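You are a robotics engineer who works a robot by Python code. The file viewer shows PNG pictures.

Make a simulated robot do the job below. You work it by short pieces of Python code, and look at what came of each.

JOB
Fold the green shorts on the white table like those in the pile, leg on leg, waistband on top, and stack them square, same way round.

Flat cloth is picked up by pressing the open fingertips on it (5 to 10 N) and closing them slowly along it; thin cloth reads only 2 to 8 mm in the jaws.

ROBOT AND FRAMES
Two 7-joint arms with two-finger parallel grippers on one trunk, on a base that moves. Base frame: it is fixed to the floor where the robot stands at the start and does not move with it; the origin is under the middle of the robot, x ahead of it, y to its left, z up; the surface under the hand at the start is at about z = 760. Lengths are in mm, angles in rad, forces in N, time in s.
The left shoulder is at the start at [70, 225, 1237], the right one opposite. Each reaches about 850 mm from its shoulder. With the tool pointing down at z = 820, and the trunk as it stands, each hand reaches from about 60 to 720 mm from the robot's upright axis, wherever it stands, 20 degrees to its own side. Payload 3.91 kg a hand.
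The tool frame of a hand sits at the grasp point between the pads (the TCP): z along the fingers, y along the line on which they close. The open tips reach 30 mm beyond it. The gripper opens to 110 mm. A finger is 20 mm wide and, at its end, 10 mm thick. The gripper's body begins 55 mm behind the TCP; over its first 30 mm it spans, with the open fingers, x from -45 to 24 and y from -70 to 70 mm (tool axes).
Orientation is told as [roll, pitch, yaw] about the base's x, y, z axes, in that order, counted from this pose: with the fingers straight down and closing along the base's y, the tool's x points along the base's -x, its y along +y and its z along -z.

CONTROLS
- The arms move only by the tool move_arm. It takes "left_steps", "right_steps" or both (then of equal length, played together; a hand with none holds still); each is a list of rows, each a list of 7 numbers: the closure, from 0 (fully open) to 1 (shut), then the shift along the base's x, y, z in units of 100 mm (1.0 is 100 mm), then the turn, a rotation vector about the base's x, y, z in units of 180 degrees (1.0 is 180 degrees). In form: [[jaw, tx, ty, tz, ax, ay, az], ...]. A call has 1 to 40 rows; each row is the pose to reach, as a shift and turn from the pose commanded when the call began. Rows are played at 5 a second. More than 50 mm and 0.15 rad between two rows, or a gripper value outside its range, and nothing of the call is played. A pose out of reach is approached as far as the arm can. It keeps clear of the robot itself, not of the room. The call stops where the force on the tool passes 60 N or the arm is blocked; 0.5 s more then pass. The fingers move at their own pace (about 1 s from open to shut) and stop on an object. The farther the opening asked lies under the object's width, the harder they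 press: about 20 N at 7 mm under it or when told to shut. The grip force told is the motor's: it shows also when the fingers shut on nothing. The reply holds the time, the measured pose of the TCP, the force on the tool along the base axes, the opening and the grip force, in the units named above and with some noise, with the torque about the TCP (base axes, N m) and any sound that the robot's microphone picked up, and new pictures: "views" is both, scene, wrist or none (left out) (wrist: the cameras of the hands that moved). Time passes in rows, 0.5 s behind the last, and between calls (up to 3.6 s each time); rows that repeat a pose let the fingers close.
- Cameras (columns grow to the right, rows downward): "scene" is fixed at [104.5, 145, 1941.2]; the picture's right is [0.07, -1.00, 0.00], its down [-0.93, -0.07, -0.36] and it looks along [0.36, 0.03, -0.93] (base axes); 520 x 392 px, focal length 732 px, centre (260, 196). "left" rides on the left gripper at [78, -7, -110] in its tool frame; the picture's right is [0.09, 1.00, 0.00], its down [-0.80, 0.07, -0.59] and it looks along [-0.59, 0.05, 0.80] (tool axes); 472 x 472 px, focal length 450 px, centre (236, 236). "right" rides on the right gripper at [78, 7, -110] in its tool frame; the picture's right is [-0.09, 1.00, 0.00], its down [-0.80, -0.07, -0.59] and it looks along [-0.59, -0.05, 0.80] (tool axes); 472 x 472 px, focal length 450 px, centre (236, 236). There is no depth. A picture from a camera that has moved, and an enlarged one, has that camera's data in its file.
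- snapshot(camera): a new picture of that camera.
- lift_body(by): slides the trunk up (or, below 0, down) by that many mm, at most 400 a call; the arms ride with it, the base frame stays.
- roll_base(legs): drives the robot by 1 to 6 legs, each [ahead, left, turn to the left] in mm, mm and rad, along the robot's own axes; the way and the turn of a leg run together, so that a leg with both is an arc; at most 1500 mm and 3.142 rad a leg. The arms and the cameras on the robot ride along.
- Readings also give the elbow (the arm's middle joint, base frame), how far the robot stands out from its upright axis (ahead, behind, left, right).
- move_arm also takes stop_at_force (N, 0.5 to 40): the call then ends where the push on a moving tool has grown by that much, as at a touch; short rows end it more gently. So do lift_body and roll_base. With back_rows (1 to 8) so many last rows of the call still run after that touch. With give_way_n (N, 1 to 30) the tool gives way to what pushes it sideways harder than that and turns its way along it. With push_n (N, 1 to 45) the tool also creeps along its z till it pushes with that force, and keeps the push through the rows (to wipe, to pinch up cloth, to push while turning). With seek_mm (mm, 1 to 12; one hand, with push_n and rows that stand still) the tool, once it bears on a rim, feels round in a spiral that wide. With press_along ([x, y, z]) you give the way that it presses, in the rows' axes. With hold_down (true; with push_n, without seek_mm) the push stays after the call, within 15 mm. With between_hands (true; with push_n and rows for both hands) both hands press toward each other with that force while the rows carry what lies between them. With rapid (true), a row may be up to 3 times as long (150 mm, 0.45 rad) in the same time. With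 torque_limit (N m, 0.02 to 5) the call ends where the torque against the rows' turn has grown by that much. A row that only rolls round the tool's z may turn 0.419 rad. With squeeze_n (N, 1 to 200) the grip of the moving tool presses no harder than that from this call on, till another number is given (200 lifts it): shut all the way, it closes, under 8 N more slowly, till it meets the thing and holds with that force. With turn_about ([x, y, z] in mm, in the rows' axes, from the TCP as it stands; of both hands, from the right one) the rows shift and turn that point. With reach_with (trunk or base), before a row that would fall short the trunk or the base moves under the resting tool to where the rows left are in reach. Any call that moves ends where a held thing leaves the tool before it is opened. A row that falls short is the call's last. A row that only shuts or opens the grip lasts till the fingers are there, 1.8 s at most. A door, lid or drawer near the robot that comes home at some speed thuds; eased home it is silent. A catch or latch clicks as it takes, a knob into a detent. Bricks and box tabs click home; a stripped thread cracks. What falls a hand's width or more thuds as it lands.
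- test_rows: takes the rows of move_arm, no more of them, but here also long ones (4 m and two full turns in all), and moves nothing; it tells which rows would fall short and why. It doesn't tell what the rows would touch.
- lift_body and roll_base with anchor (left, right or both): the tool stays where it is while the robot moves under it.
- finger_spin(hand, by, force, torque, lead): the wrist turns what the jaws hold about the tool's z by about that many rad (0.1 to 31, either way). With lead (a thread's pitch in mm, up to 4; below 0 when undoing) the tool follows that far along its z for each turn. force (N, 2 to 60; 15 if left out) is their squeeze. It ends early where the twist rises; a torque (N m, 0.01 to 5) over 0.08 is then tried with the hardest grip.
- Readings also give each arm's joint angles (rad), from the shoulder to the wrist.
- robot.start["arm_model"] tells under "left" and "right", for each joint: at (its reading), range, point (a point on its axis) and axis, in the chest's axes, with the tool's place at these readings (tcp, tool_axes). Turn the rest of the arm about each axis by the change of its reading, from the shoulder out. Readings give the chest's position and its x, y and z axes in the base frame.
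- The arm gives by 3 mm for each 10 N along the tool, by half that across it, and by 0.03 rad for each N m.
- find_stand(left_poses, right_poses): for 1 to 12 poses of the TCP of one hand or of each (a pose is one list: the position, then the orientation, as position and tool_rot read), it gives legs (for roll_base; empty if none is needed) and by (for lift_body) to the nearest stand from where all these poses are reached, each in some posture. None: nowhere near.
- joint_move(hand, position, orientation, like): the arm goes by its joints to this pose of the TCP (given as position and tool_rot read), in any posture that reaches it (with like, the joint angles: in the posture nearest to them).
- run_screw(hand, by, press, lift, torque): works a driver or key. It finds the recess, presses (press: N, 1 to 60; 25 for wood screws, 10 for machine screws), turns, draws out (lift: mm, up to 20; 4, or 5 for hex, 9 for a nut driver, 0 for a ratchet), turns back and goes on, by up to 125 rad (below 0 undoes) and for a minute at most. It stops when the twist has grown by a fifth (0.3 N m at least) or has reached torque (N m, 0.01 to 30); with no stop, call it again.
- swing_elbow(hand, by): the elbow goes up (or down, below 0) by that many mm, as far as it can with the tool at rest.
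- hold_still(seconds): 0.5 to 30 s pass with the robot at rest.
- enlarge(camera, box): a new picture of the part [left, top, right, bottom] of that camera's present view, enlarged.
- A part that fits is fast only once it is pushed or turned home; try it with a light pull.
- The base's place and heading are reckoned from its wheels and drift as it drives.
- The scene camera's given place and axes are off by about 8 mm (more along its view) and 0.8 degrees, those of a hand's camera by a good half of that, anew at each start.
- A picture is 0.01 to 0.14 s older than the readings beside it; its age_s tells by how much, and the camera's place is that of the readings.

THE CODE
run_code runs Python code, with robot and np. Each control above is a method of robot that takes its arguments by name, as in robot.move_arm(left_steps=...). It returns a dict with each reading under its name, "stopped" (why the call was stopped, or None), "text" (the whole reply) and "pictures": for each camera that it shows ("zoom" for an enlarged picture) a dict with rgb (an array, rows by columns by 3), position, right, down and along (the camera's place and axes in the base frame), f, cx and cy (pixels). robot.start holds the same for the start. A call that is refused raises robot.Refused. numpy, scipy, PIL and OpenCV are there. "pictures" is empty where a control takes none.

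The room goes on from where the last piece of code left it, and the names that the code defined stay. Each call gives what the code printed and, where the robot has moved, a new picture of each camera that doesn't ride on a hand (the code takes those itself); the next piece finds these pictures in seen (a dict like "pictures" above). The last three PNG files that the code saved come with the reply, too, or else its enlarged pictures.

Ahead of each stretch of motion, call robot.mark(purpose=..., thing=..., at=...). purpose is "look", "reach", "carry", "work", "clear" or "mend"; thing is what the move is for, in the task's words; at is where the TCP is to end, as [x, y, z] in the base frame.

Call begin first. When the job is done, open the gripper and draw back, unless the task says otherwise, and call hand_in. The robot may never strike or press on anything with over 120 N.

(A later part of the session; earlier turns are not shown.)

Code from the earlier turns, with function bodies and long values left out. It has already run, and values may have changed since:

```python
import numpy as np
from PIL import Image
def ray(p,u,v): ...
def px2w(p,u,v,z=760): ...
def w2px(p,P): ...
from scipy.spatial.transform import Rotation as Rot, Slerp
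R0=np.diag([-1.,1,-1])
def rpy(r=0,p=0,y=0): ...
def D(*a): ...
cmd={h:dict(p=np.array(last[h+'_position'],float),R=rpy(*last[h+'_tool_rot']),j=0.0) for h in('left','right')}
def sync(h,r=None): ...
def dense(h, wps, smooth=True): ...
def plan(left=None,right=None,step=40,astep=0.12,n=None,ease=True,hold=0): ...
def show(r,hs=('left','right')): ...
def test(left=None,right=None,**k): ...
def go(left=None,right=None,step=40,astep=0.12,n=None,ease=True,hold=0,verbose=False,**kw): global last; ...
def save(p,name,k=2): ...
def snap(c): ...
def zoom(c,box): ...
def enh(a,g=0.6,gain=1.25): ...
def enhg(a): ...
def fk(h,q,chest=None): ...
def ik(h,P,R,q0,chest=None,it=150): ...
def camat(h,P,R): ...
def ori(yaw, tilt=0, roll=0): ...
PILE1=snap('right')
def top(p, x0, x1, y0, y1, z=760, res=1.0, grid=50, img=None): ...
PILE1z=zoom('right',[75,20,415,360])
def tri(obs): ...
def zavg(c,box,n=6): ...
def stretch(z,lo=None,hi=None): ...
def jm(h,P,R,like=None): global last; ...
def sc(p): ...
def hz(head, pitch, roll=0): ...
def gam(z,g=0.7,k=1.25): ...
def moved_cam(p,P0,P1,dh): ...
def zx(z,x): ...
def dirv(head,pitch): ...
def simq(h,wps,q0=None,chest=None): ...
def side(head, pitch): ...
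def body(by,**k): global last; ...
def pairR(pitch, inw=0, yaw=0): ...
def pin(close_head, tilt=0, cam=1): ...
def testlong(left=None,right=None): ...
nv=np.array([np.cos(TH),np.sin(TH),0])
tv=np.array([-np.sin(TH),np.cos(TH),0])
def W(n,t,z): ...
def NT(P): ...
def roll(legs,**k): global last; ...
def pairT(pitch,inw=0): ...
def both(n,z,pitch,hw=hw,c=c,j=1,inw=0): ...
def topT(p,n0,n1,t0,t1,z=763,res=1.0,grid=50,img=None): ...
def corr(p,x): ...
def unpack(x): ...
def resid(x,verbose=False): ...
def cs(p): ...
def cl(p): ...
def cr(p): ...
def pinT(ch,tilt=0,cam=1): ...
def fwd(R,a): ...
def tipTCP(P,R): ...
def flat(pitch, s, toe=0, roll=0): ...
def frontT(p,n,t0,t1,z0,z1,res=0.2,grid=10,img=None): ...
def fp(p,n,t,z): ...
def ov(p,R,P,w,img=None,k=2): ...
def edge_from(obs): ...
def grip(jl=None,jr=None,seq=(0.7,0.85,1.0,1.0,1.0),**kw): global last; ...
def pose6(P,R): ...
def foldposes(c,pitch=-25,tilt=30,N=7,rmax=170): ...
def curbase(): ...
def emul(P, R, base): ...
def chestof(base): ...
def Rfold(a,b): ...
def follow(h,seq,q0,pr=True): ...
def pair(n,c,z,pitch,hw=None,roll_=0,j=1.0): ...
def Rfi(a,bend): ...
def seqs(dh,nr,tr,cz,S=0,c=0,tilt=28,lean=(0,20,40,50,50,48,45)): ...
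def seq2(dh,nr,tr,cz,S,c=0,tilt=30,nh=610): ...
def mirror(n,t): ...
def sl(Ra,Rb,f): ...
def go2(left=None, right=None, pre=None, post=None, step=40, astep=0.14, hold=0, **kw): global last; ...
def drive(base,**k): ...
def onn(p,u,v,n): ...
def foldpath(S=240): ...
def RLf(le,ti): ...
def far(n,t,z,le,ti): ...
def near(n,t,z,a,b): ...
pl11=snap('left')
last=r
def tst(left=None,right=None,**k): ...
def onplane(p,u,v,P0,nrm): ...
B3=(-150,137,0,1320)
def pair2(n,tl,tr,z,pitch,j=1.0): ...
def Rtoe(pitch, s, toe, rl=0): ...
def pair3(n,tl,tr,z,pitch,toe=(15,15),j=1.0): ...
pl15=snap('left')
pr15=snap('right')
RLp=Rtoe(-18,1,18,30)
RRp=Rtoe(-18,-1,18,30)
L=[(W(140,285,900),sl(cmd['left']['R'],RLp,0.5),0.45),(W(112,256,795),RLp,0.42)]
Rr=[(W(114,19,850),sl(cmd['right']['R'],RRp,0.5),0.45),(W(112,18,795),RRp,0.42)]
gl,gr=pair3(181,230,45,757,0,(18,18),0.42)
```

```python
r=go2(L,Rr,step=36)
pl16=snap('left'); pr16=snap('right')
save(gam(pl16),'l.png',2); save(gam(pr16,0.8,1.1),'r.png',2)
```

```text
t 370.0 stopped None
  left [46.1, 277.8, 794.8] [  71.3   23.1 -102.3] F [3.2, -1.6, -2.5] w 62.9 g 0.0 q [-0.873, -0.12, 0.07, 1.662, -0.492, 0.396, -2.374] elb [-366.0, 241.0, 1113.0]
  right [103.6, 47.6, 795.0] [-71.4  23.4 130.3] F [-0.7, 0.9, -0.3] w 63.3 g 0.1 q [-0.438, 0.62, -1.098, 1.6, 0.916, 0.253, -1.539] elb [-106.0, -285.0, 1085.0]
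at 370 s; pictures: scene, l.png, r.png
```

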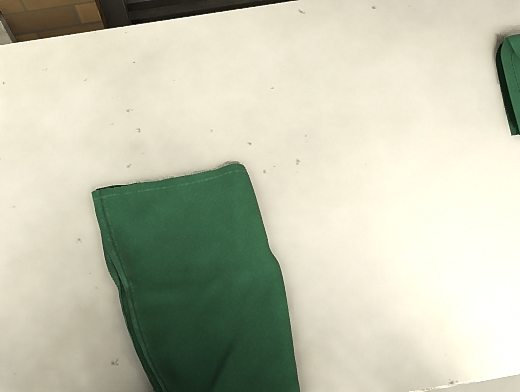

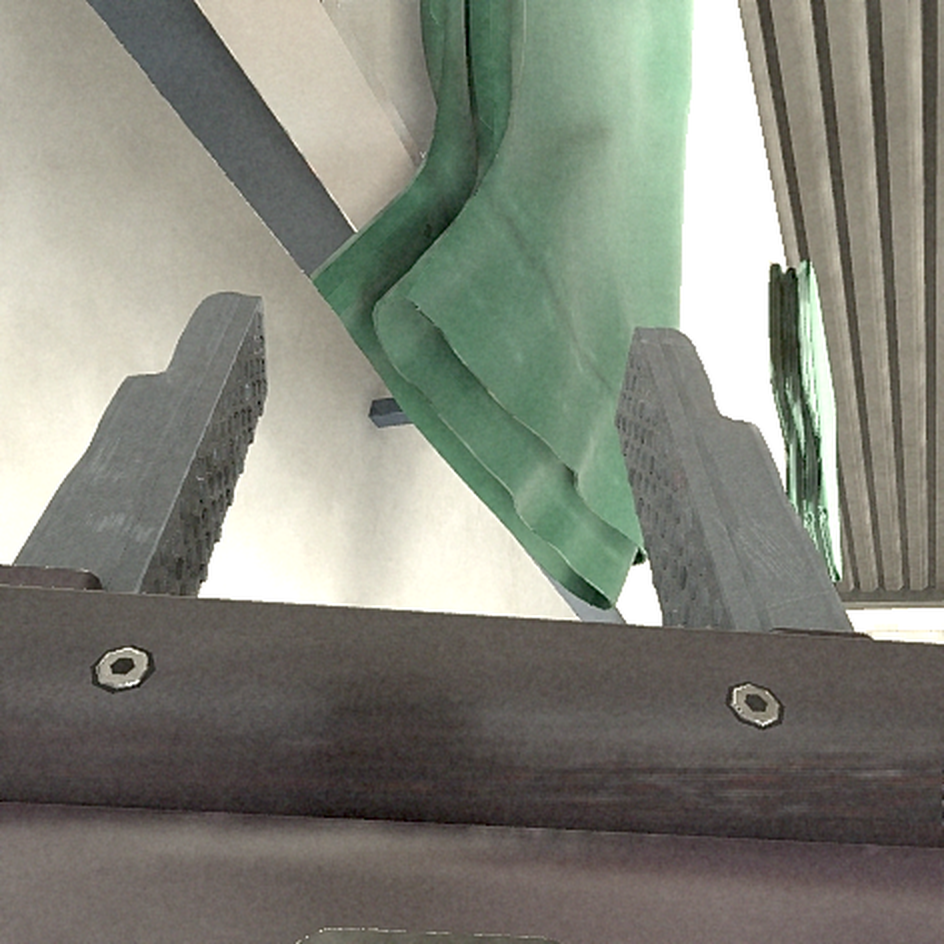

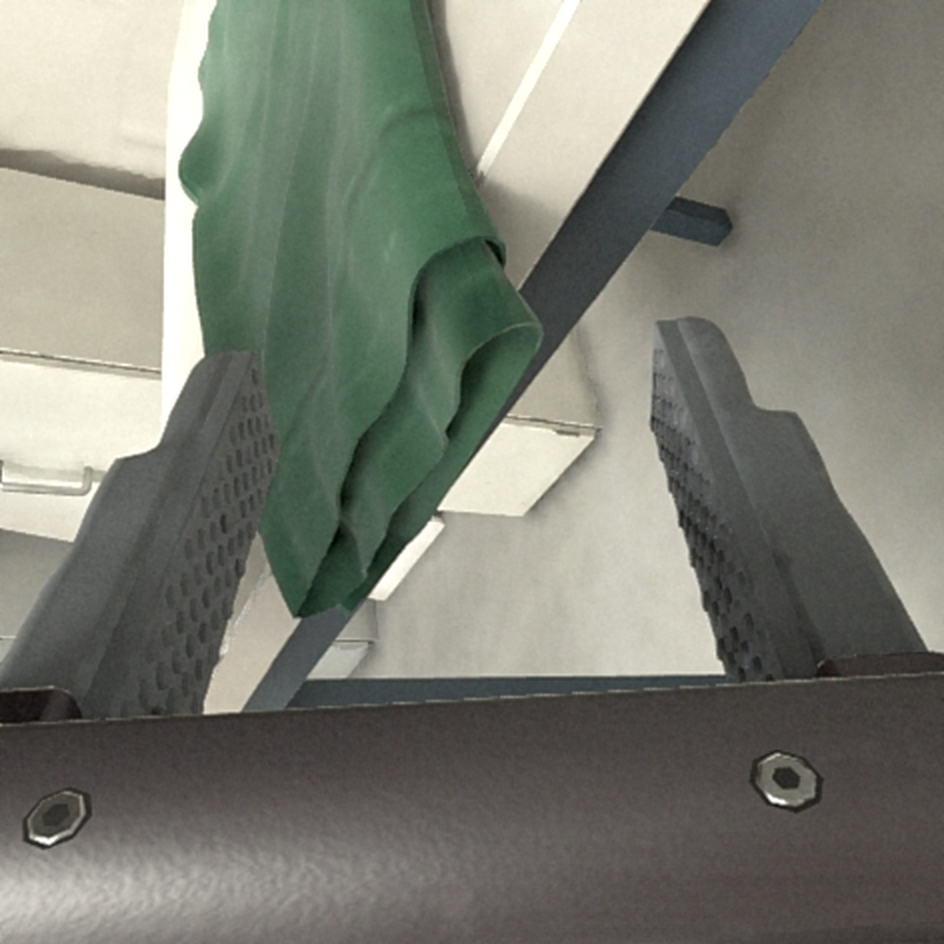

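```python
for nm,a,b in [('top corner',(388,290),(298,616)),('lower corner',(314,278),(347,610)),('inner fold',(610,608),(538,326)),('outer fold',(646,561),(500,243)),('kink inner',(513,497),(446,438)),('kink outer',(576,478),(358,440))]:
    X,res=tri([(cl(pl16),a[0]/2,a[1]/2),(cr(pr16),b[0]/2,b[1]/2)]); print(nm,NT(X).round(1),res)
print('edge top',NT(px2w(cl(pl16),335/2,0,759.5)).round(1),NT(px2w(cr(pr16),567/2,0,759.5)).round(1))
print('edge low',edge_from([(cr(pr15),940/2,247/2),(cr(pr16),710/2,0)]),edge_from([(cr(pr15),940/2,182/2),(cr(pr16),576/2,0)]))
print('edge low L',onn(cl(pl16),196/2,0,220),onn(cl(pl16),320/2,0,220),onn(cr(pr16),710/2,0,220),onn(cr(pr16),578/2,0,220))
zl=zavg('left',[140,70,300,230],4); zr=zavg('right',[170,70,300,230],4)
save(gam(zl,0.65,1.2),'l.png',2); save(gam(zr,0.65,1.2),'r.png',2)
```

```text
top corner [181.6 232.8 754.9] [1.6 1.6]
lower corner [186.3 236.4 734.7] [1. 1.]
inner fold [176.8  52.2 753.1] [2.2 2.2]
outer fold [197.2  48.2 762.9] [4.5 4.5]
kink inner [190.5 120.7 740.9] [1.3 1.3]
kink outer [191.6 127.7 765.5] [1.3 1.3]
edge top [215.6 281.8 759.5] [221.4   5.2 759.5]
edge low [220.8 730.5] [217.5 759.8]
edge low L [220.  289.5 727.2] [220.  280.7 753.9] [220.   -5.6 731.1] [220.    3.7 758.1]
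at 370 s; pictures: l.png, r.png
```

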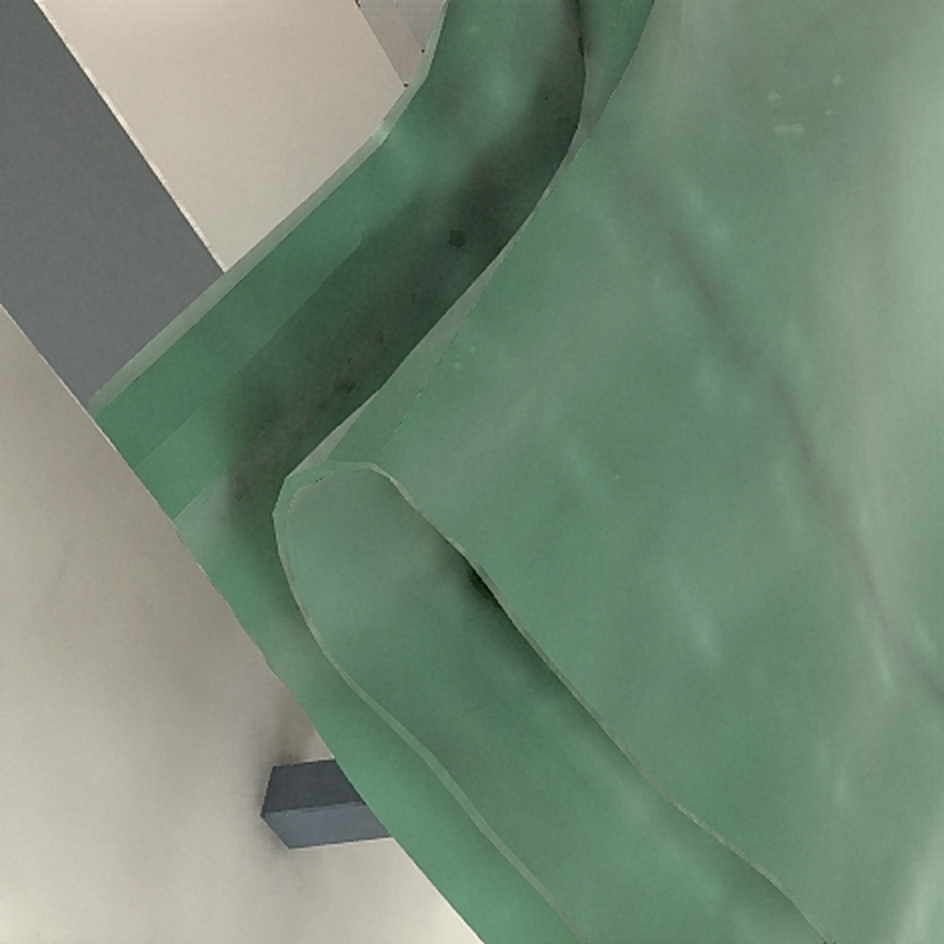

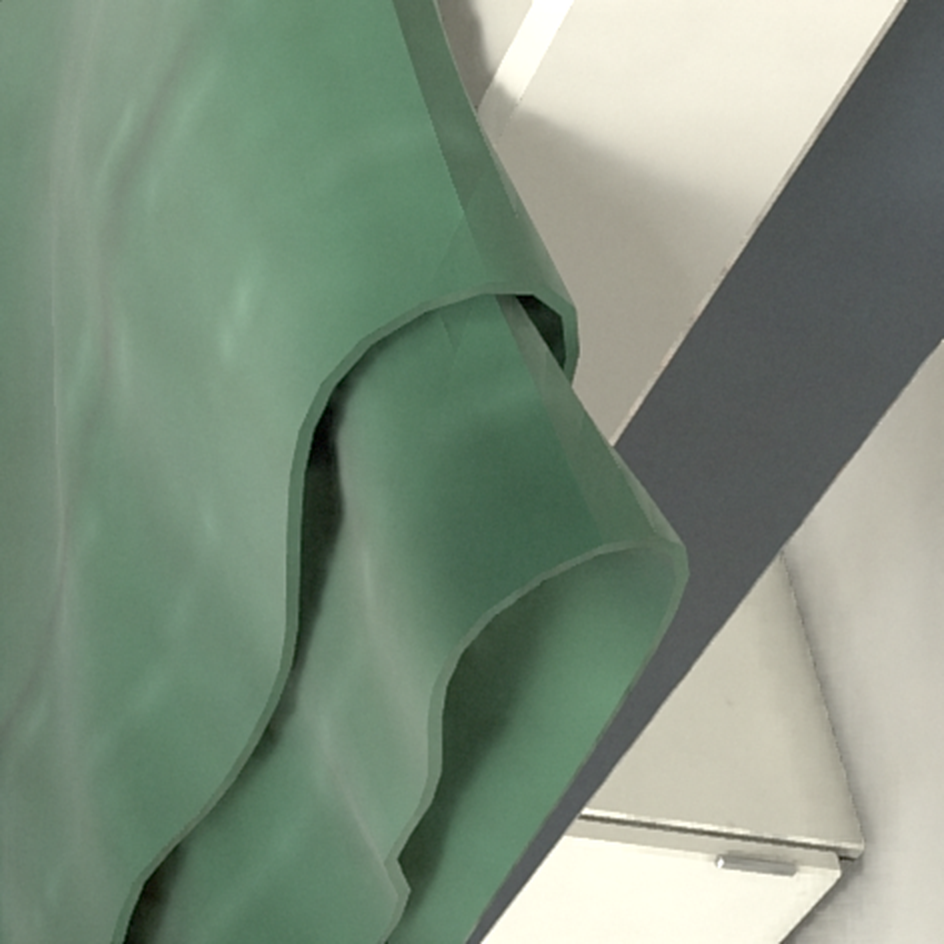

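```python
TOE=(18,18)
a1,b1_=pair3(140,239,47,762,0,TOE); a2,b2_=pair3(181,226,60,762,0,TOE)
L=[(a1[0],a1[1],0.3),(a2[0],a2[1],0.3)]; Rr=[(b1_[0]+[0,0,1],b1_[1],0.36),(b2_[0]+[0,0,1],b2_[1],0.36)]
t=tst(L,Rr,step=16); print(t)
if t.startswith('every'):
    robot.mark(purpose="reach",thing="waistband of the half-folded green shorts, both ends",at=a2[0].tolist())
    r=go2(L,Rr,step=16)
    pl17=snap('left'); pr17=snap('right')
    save(gam(pl17),'l.png',2); save(gam(pr17,0.7,1.2),'r.png',2)
```

```text
every row is in reach
t 372.9 stopped None
  left [120.2, 265.3, 761.9] [ 90.   -0.2 -94.1] F [5.2, 1.4, -3.6] w 77.0 g 0.1 q [-0.476, -0.101, 0.047, 1.138, -0.613, 0.785, -2.105] elb [-275.0, 271.0, 1046.0]
  right [161.1, 105.4, 763.5] [-89.7   0.2 122. ] F [0.3, 2.3, -1.1] w 71.2 g 0.1 q [-0.284, 0.227, -0.916, 1.07, 0.873, 0.693, -1.035] elb [-107.0, -173.0, 1033.0]
at 373 s; pictures: scene, l.png, r.png
```

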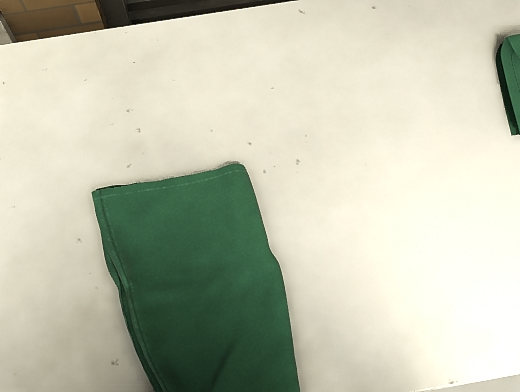

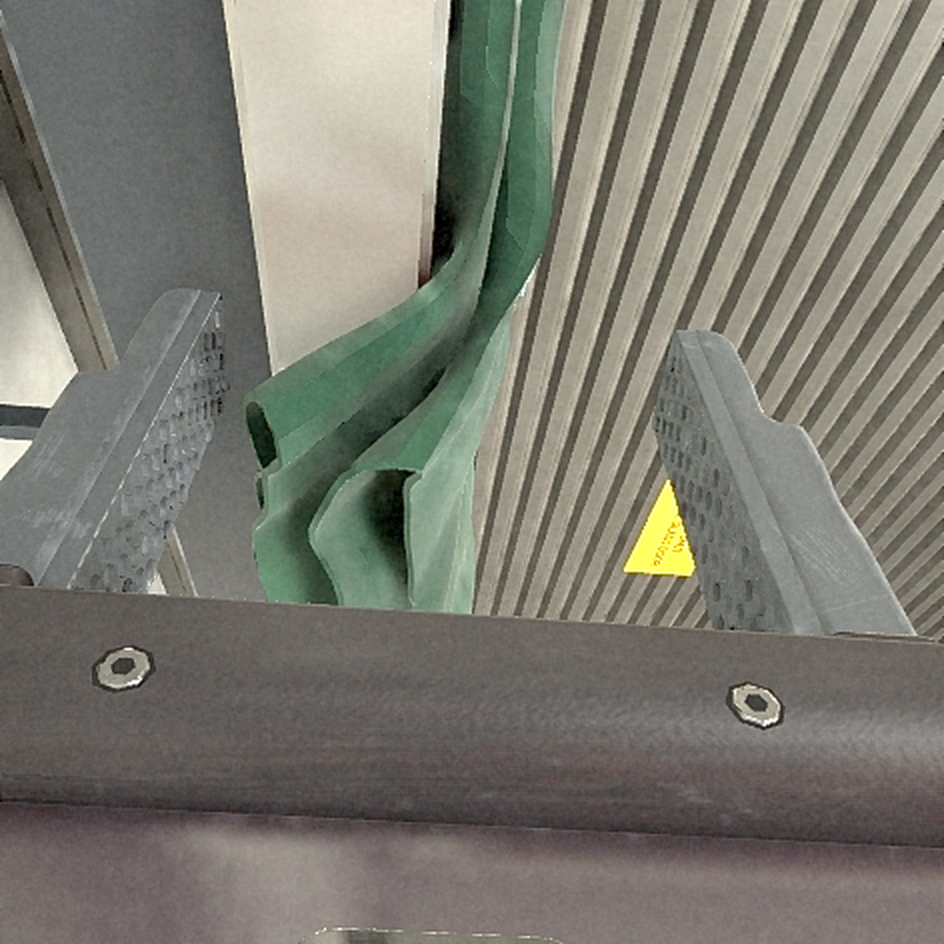

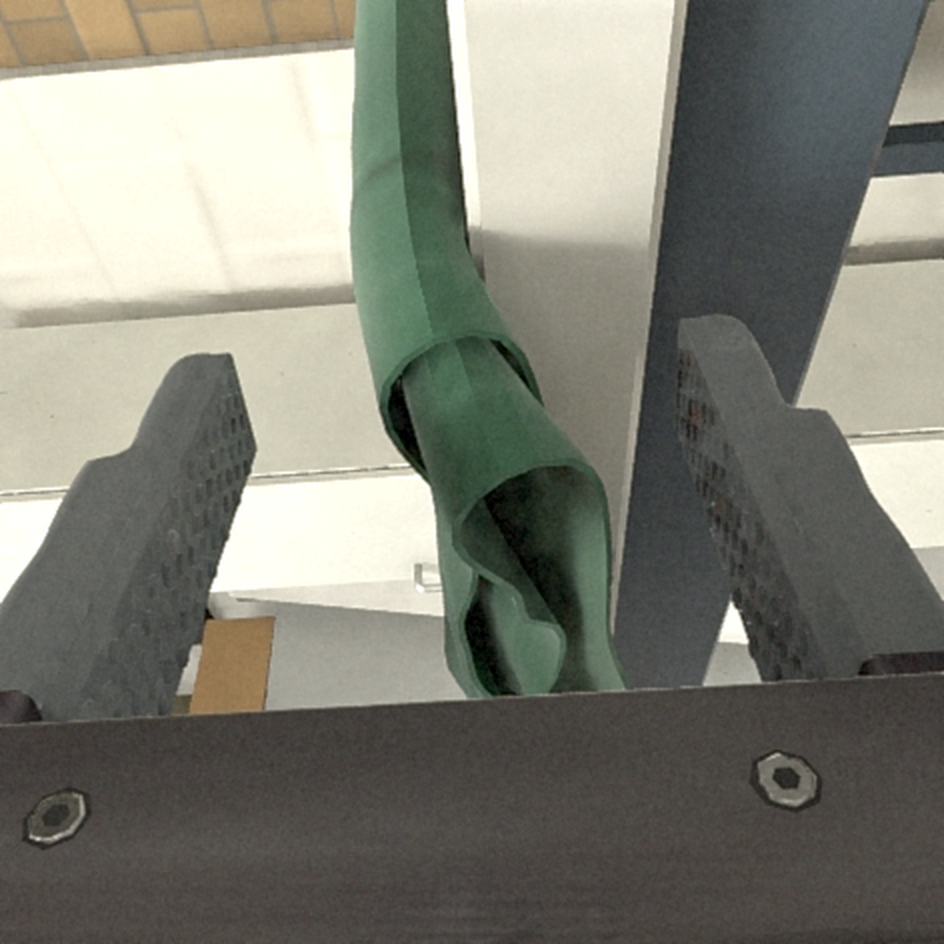

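```python
js=[0.45,0.56,0.66,0.76,0.85,1.0,1.0,1.0]; sh=[0,0.5,1.5,3,4.5,6,6.5,6.5]
lr=[[j,*((-nv*s+np.array([0,0,s*0.4]))/100).tolist(),0,0,0] for j,s in zip(js,sh)]
rr=[[j,0,0,s*0.3/100,0,0,0] for j,s in zip(js,sh)]
r=robot.move_arm(left_steps=lr,right_steps=rr); last=r
cmd['left']['p']=cmd['left']['p']+np.array(lr[-1][1:4])*100; cmd['right']['p']=cmd['right']['p']+np.array(rr[-1][1:4])*100; cmd['left']['j']=cmd['right']['j']=1.0; show(r)
zl=zavg('left',[130,80,330,300],3); zr=zavg('right',[130,100,340,345],3)
save(gam(zl,0.65,1.2),'l.png',2); save(gam(zr,0.65,1.2),'r.png',2)
```

```text
t 375.4 stopped None
  left [113.9, 263.9, 764.7] [ 90.1  -0.2 -94.1] F [5.9, 1.3, -3.5] w 7.5 g 2.7 q [-0.497, -0.101, 0.045, 1.157, -0.616, 0.791, -2.105] elb [-280.0, 269.0, 1048.0]
  right [160.6, 105.6, 765.1] [-89.8   0.2 122. ] F [0.8, 1.7, -2.0] w 5.6 g 19.9 q [-0.288, 0.23, -0.918, 1.08, 0.874, 0.689, -1.037] elb [-107.0, -175.0, 1033.0]
at 376 s; pictures: scene, l.png, r.png
```

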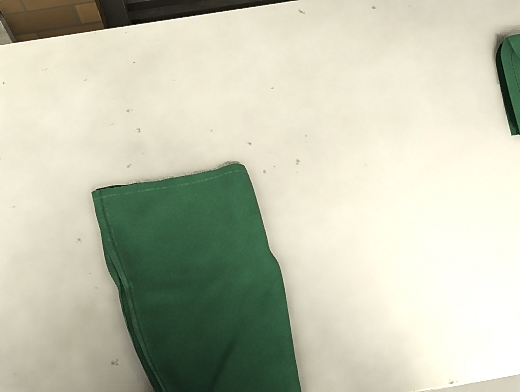

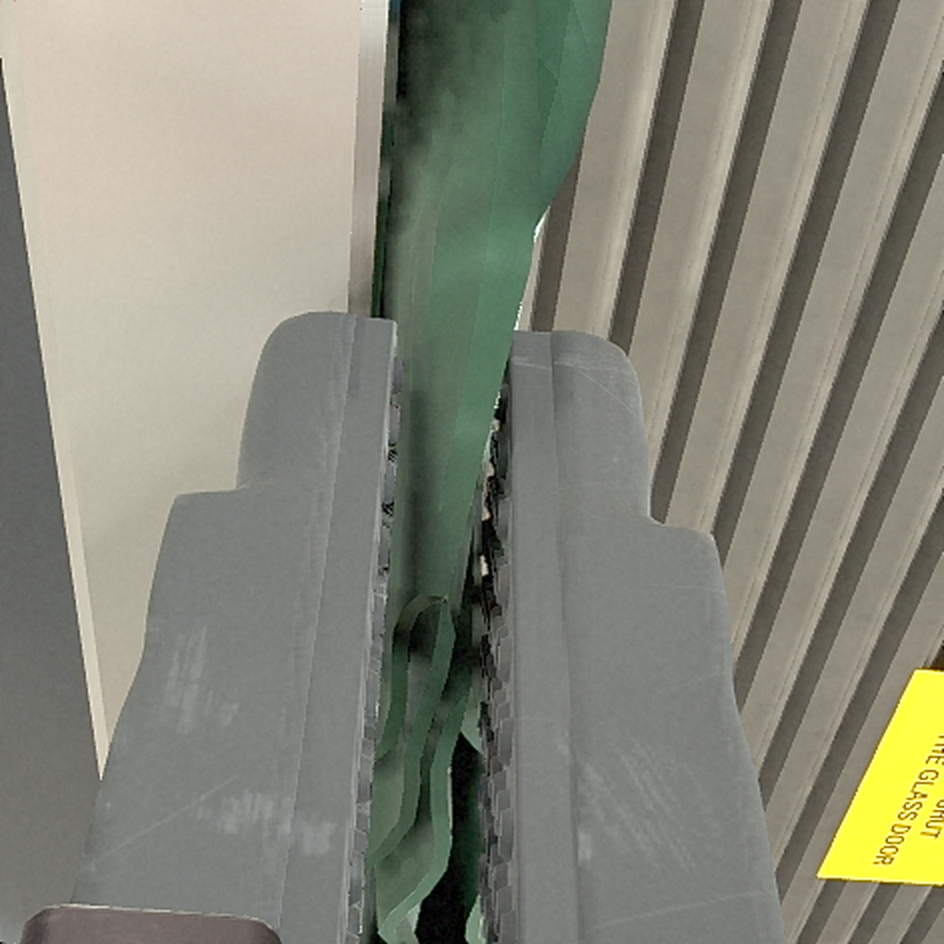

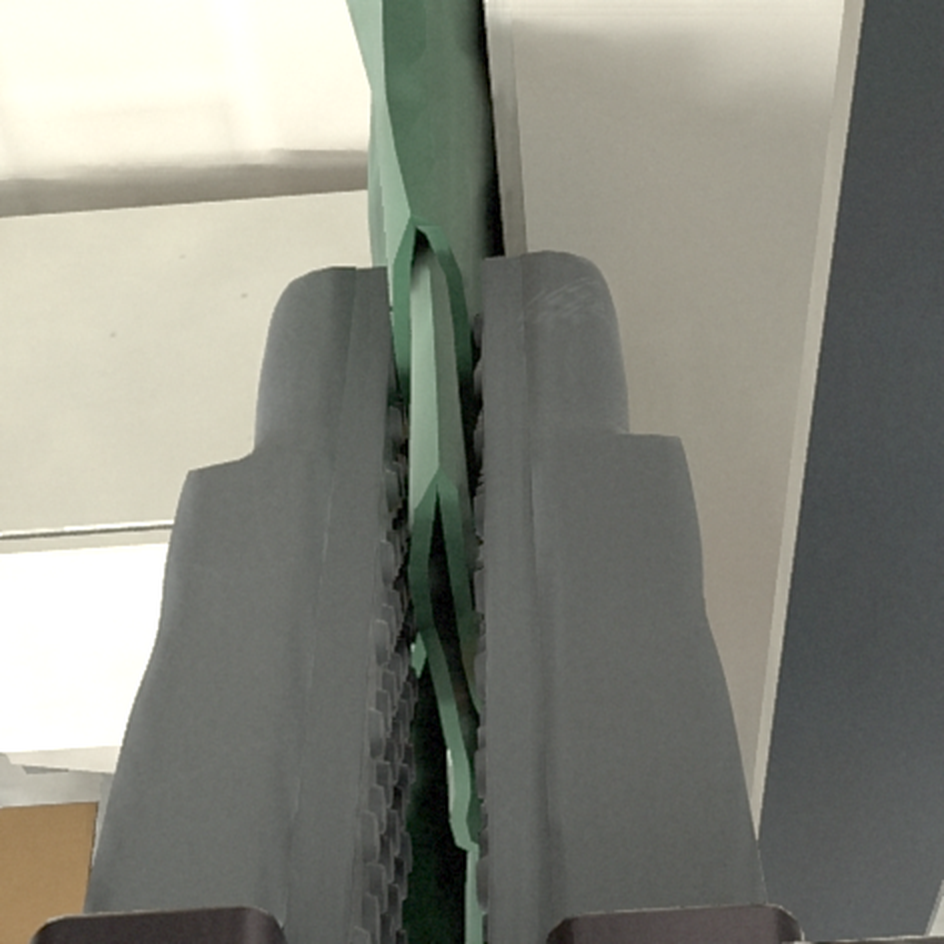

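```python
pl_=NT(cmd['left']['p']); pr_=NT(cmd['right']['p']); print(pl_,pr_)
DN=pl_[0]-pr_[0]; GAP=pl_[1]-pr_[1]+4
def pair4(n,tr,z,pitch,j=1.0,gap=None,dn=None):
    # n, tr, z: right TCP; the left one keeps its offset along the cloth
    dn=DN if dn is None else dn; gap=gap or GAP
    return (W(n+dn*np.cos(D(pitch)),tr+gap,z+dn*np.sin(D(pitch))),Rtoe(pitch,1,TOE[0]),j),(W(n,tr,z),Rtoe(pitch,-1,TOE[1]),j)
w0=pair4(181,58,795,-10)
wp=[pair4(215,55,880,-30),pair4(290,30,1060,-48),pair4(345,-35,1225,-56),pair4(360,-80,1310,-58)]
print(tst([w0[0]]+[w[0] for w in wp],[w0[1]]+[w[1] for w in wp]))
for B4 in [(100,-500,0,1320),(100,-500,0,1390),(50,-540,0,1320),(50,-540,0,1390)]:
    sf=[pair4(590,-720,1310,-58),pair4(590,-720,1255,-58),pair4(690,-720,1175,-56),pair4(770,-720,1095,-52),pair4(690,-720,1035,-48),pair4(590,-720,940,-38),pair4(543,-720,826,-24)]
    print(B4); testlong([w[0][:2] for w in [w0]+wp]+[emul(*w[0][:2],B4) for w in sf],[w[1][:2] for w in [w0]+wp]+[emul(*w[1][:2],B4) for w in sf])
```

```text
[174.5 226.  764.6] [181.    60.   764.95]
every row is in reach
(100, -500, 0, 1320)
every row is in reach
(100, -500, 0, 1390)
every row is in reach
(50, -540, 0, 1320)
every row is in reach
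(50, -540, 0, 1390)
every row is in reach
at 376 s; pictures: scene
```

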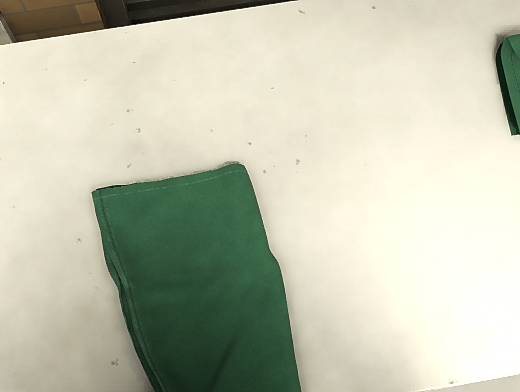

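```python
robot.mark(purpose="carry",thing="half-folded green shorts, by the waistband, to the pile",at=W(543,-720,826).tolist())
r=go2([w0[0]],[w0[1]],step=12,squeeze_n=200)
zl=zavg('left',[130,80,330,300],2); zr=zavg('right',[130,100,340,345],2)
save(gam(zl,0.65,1.2),'l.png',1); save(gam(zr,0.65,1.2),'r.png',1)
```

```text
t 377.4 stopped None
  left [114.3, 265.2, 796.0] [ 80.6  -3.1 -93.9] F [4.4, 0.3, -3.6] w 7.5 g 2.0 q [-0.682, -0.073, -0.059, 1.518, -0.36, 0.499, -1.848] elb [-328.0, 263.0, 1076.0]
  right [161.5, 103.6, 795.2] [-80.4  -2.9 121.8] F [0.9, 1.4, -2.0] w 5.6 g 20.1 q [-0.344, 0.421, -0.977, 1.443, 0.794, 0.361, -1.11] elb [-105.0, -230.0, 1053.0]
at 377 s; pictures: scene, l.png, r.png
```

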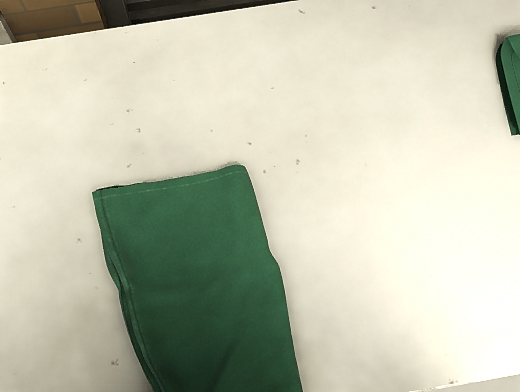

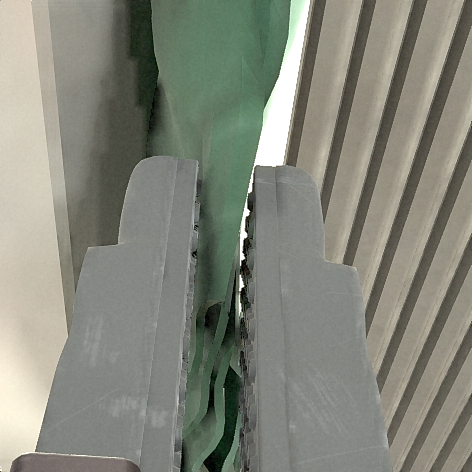

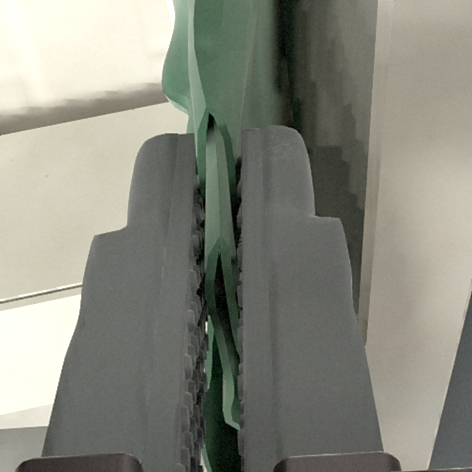

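```python
robot.mark(purpose="mend",thing="left grip on the waistband: shut it firmly",at=cmd['left']['p'].tolist())
r=robot.move_arm(left_steps=[[0.87,0,0,0,0,0,0],[1.0,0,0,0,0,0,0]]); last=r; show(r)
zl=zavg('left',[130,80,330,300],3); save(gam(zl,0.65,1.2),'l.png',2)
```

```text
t 387.6 stopped None
  left [113.4, 265.0, 795.7] [ 80.4  -3.1 -93.8] F [3.8, 0.7, -3.6] w 6.9 g 3.9 q [-0.684, -0.073, -0.059, 1.52, -0.36, 0.497, -1.848] elb [-329.0, 263.0, 1076.0]
  right [161.5, 103.5, 794.8] [-80.5  -2.9 121.7] F [1.0, 1.6, -2.0] w 5.6 g 20.4 q [-0.344, 0.419, -0.976, 1.442, 0.796, 0.363, -1.11] elb [-105.0, -230.0, 1053.0]
at 388 s; pictures: scene, l.png
```

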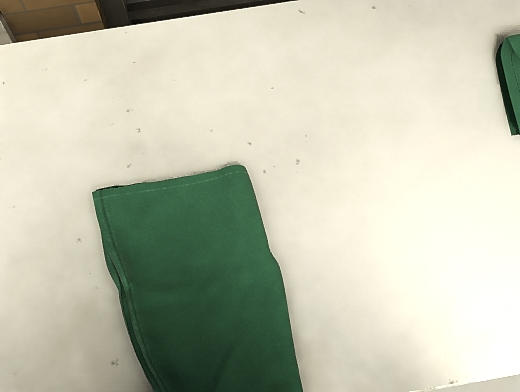

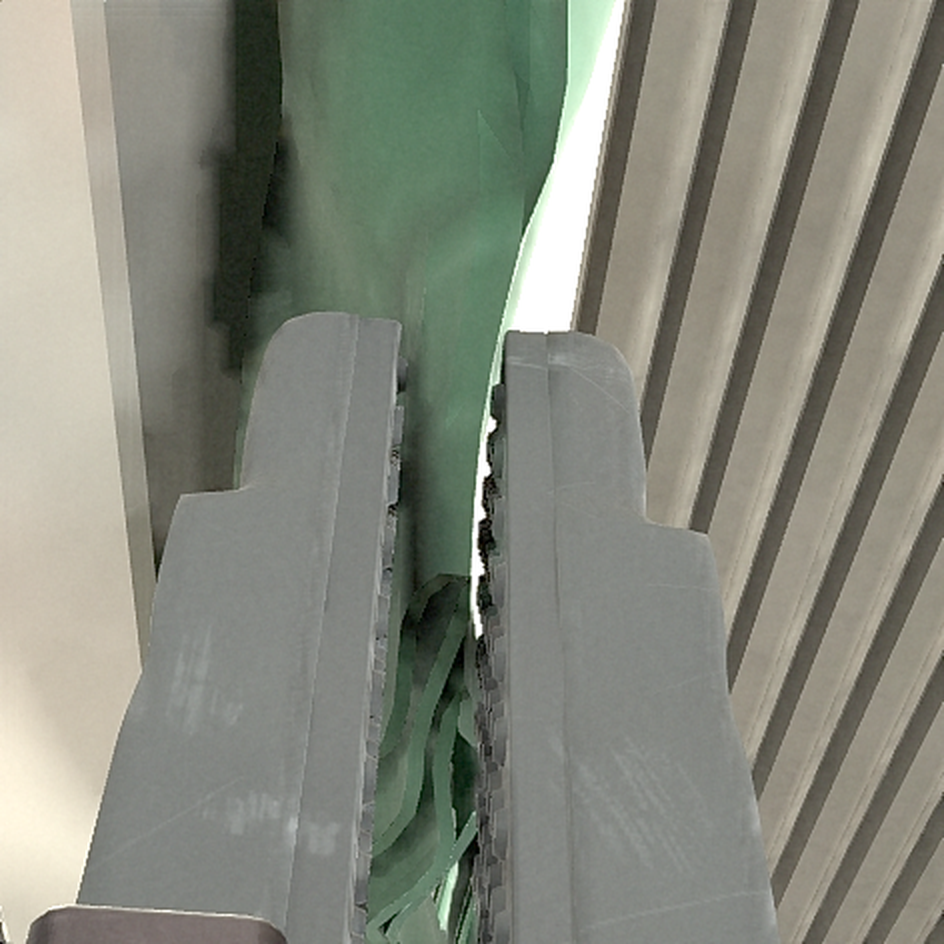

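```python
r=robot.move_arm(left_steps=[[1.0,0,0,0,0,0,0],[1.0,0,0,0,0,0,0]],squeeze_n=18); last=r; show(r)
zl=zavg('left',[170,170,290,310],4); 
def totool(p,u,v,h,zt=None,yt=None):
    M=rpy(*last[h+'_tool_rot']).as_matrix()@R0; P=np.array(last[h+'_position'])
    o,d=ray(p,u,v); o=M.T@(o-P); d=M.T@d
    return (o+d*(zt-o[2])/d[2]).round(1)
from PIL import ImageDraw
im=Image.fromarray(gam(zl,0.6,1.2)).resize((zl['rgb'].shape[1]*2,zl['rgb'].shape[0]*2),Image.LANCZOS); d=ImageDraw.Draw(im)
M=rpy(*last['left_tool_rot']).as_matrix()@R0; P=np.array(last['left_position'])
for x in (10,0,-10):
    q=w2px(cl(zl),P+M@np.array([x,0,-4]))*2; d.line([(q[0]-150,q[1]),(q[0]-90,q[1])],fill='red'); d.text((q[0]-190,q[1]),'x=%d'%x,fill='red')
im.save('l.png')
```

```text
t 388.7 stopped None
  left [113.3, 265.2, 796.2] [ 80.3  -3.1 -93.8] F [4.0, 0.1, -3.4] w 5.3 g 20.2 q [-0.688, -0.073, -0.058, 1.525, -0.36, 0.494, -1.847] elb [-330.0, 263.0, 1077.0]
  right [161.5, 103.5, 794.8] [-80.5  -2.9 121.7] F [1.0, 1.6, -1.9] w 5.6 g 20.1 q [-0.344, 0.419, -0.976, 1.442, 0.796, 0.363, -1.11] elb [-105.0, -230.0, 1053.0]
at 389 s; pictures: scene, l.png
```

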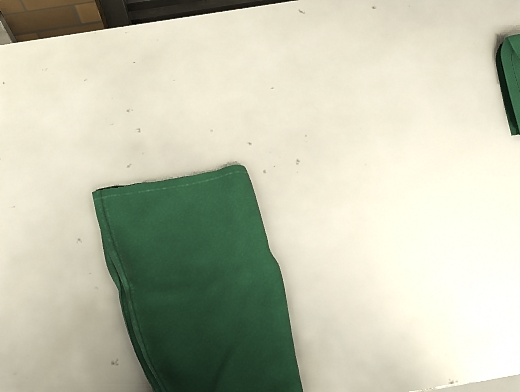

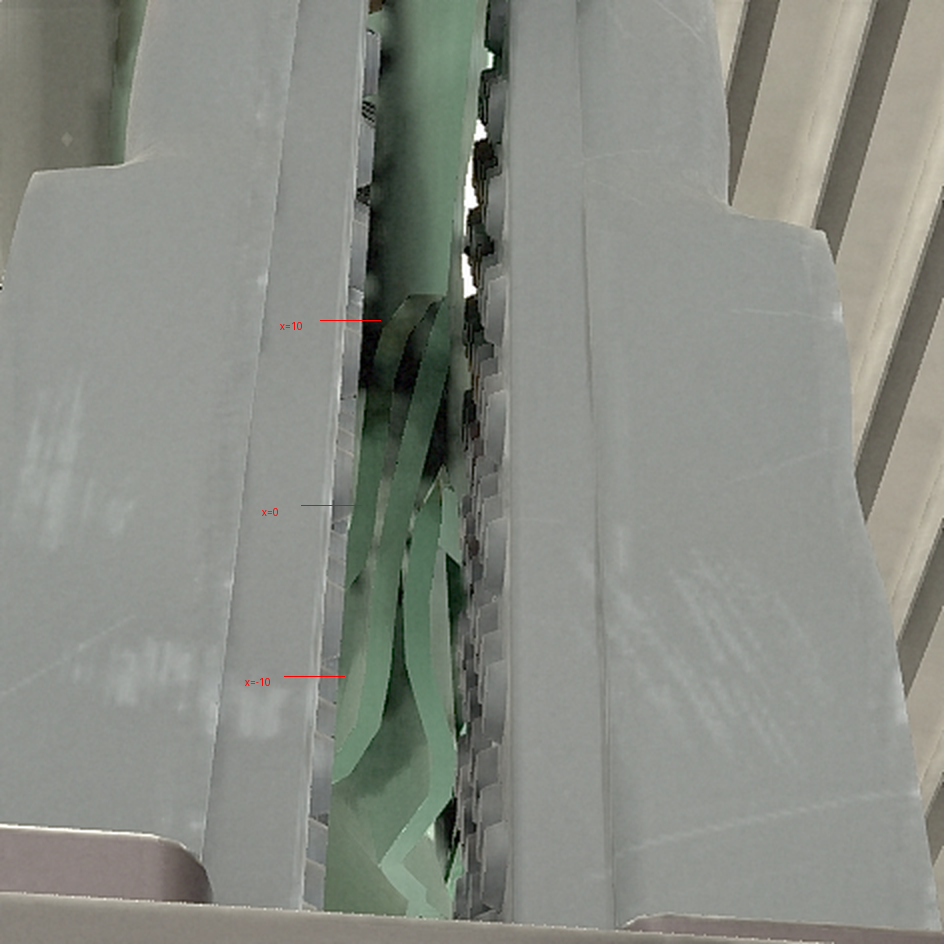

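```python
robot.mark(purpose="carry",thing="half-folded green shorts, by the waistband, to the pile",at=W(543,-720,826).tolist())
r=go2([w[0] for w in wp],[w[1] for w in wp],step=28,hold=1)
pl18=snap('left'); pr18=snap('right')
save(gam(pl18),'l.png',2); save(gam(pr18,0.7,1.2),'r.png',2)
```

```text
t 397.1 stopped None
  left [324.5, 175.4, 1315.6] [ 33.5 -15.2 -85.8] F [1.5, -0.6, -3.1] w 5.3 g 19.9 q [2.187, 0.36, -1.569, 1.763, -1.26, 0.103, 1.417] elb [38.0, 474.0, 1487.0]
  right [368.8, 12.6, 1309.4] [-33.2 -15.2 113.9] F [-1.7, 0.8, -1.2] w 5.6 g 19.9 q [1.972, 1.122, -1.318, 1.976, -1.466, 0.18, 0.876] elb [145.0, -324.0, 1383.0]
at 398 s; pictures: scene, l.png, r.png
```

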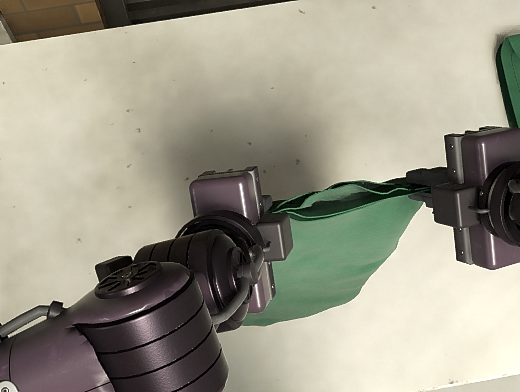

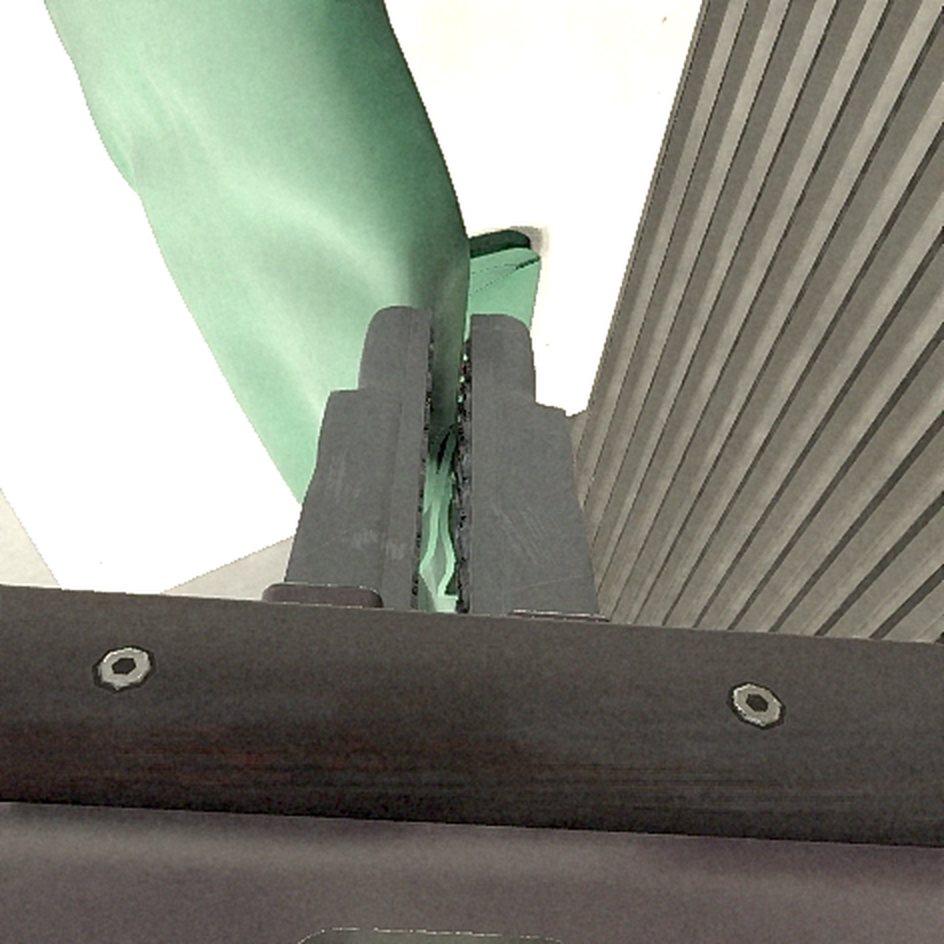

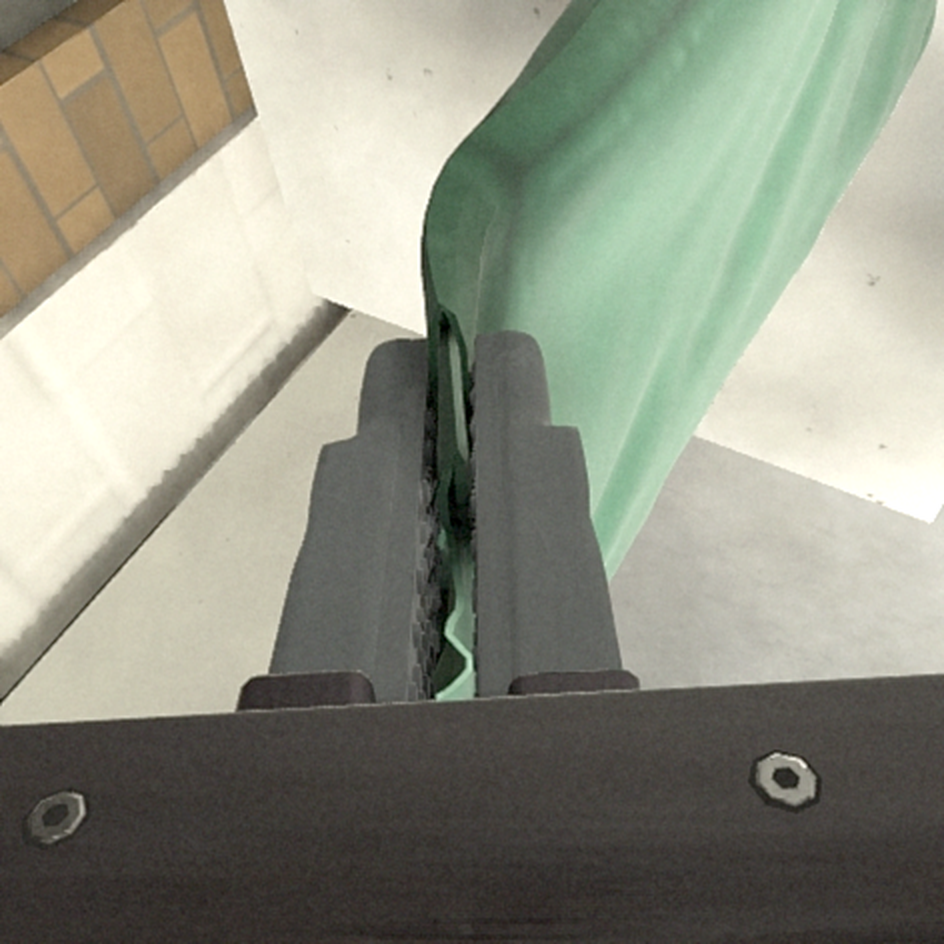

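```python
zs=zavg('scene',[200,150,450,350],4); SH=zs
save(gam(zs,0.8,1.1),'a.png',1.8)
save(topT(cs(zs),250,550,-150,280,z=845,res=0.5,img=gam(zs,0.8,1.1)),'b.png',1)
print(NT(last['left_position']),NT(last['right_position']))
for h in('left','right'): print(h,w2px(cs(zs),last[h+'_position'])*1.8)
```

```text
[ 357.45   91.06 1315.6 ] [ 360.76  -77.62 1309.4 ]
left [199.66 241.05]
right [823.5  135.36]
at 399 s; pictures: a.png, b.png
```

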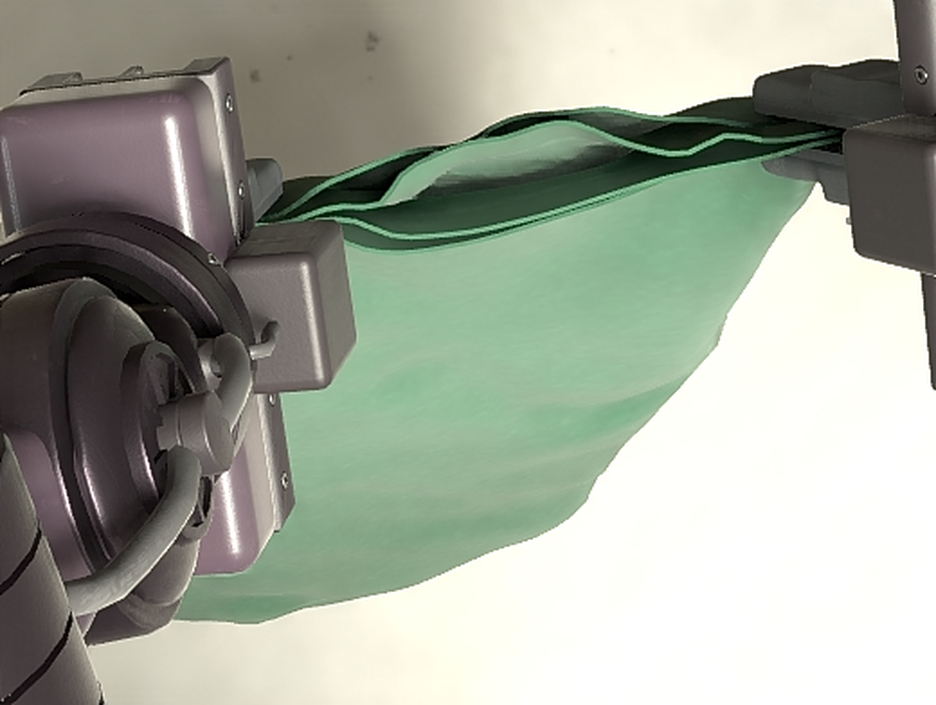

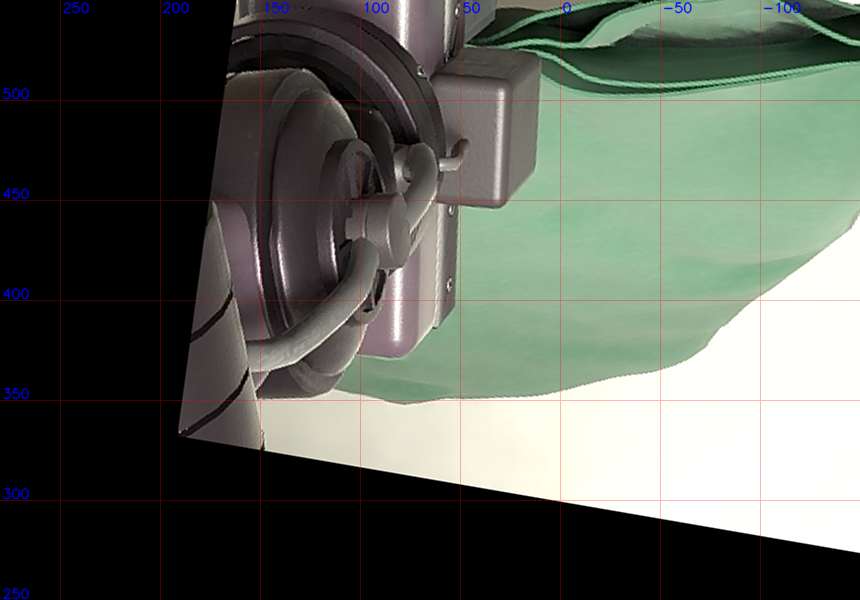

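```python
print(NT(PILE1['position']).round(),NT(PILE1['along']).round(2),NT(PILE1z['position']).round())
zs=zavg('scene',[440,20,520,150],4); SP=zs
def crop(p,box,k=4,g=0.7):
    a=gam(p,g,1.15)[box[1]:box[3],box[0]:box[2]]; return np.array(Image.fromarray(a).resize((a.shape[1]*k,a.shape[0]*k),Image.BICUBIC))
save(gam(zs,0.65,1.2),'a.png',2)
zl=zavg('left',[220,100,300,180],4); PZ18=zl; save(gam(zl,0.8,1.1),'b.png',1.6)
save(np.hstack([crop(pl15,[392,180,472,330],6),crop(pl11,[392,70,472,220],6)]),'c.png',1)
```

```text
[ 553. -266. 1177.] [ 0.26 -0.65 -0.71] [ 553. -266. 1177.]
at 399 s; pictures: a.png, b.png, c.png
```

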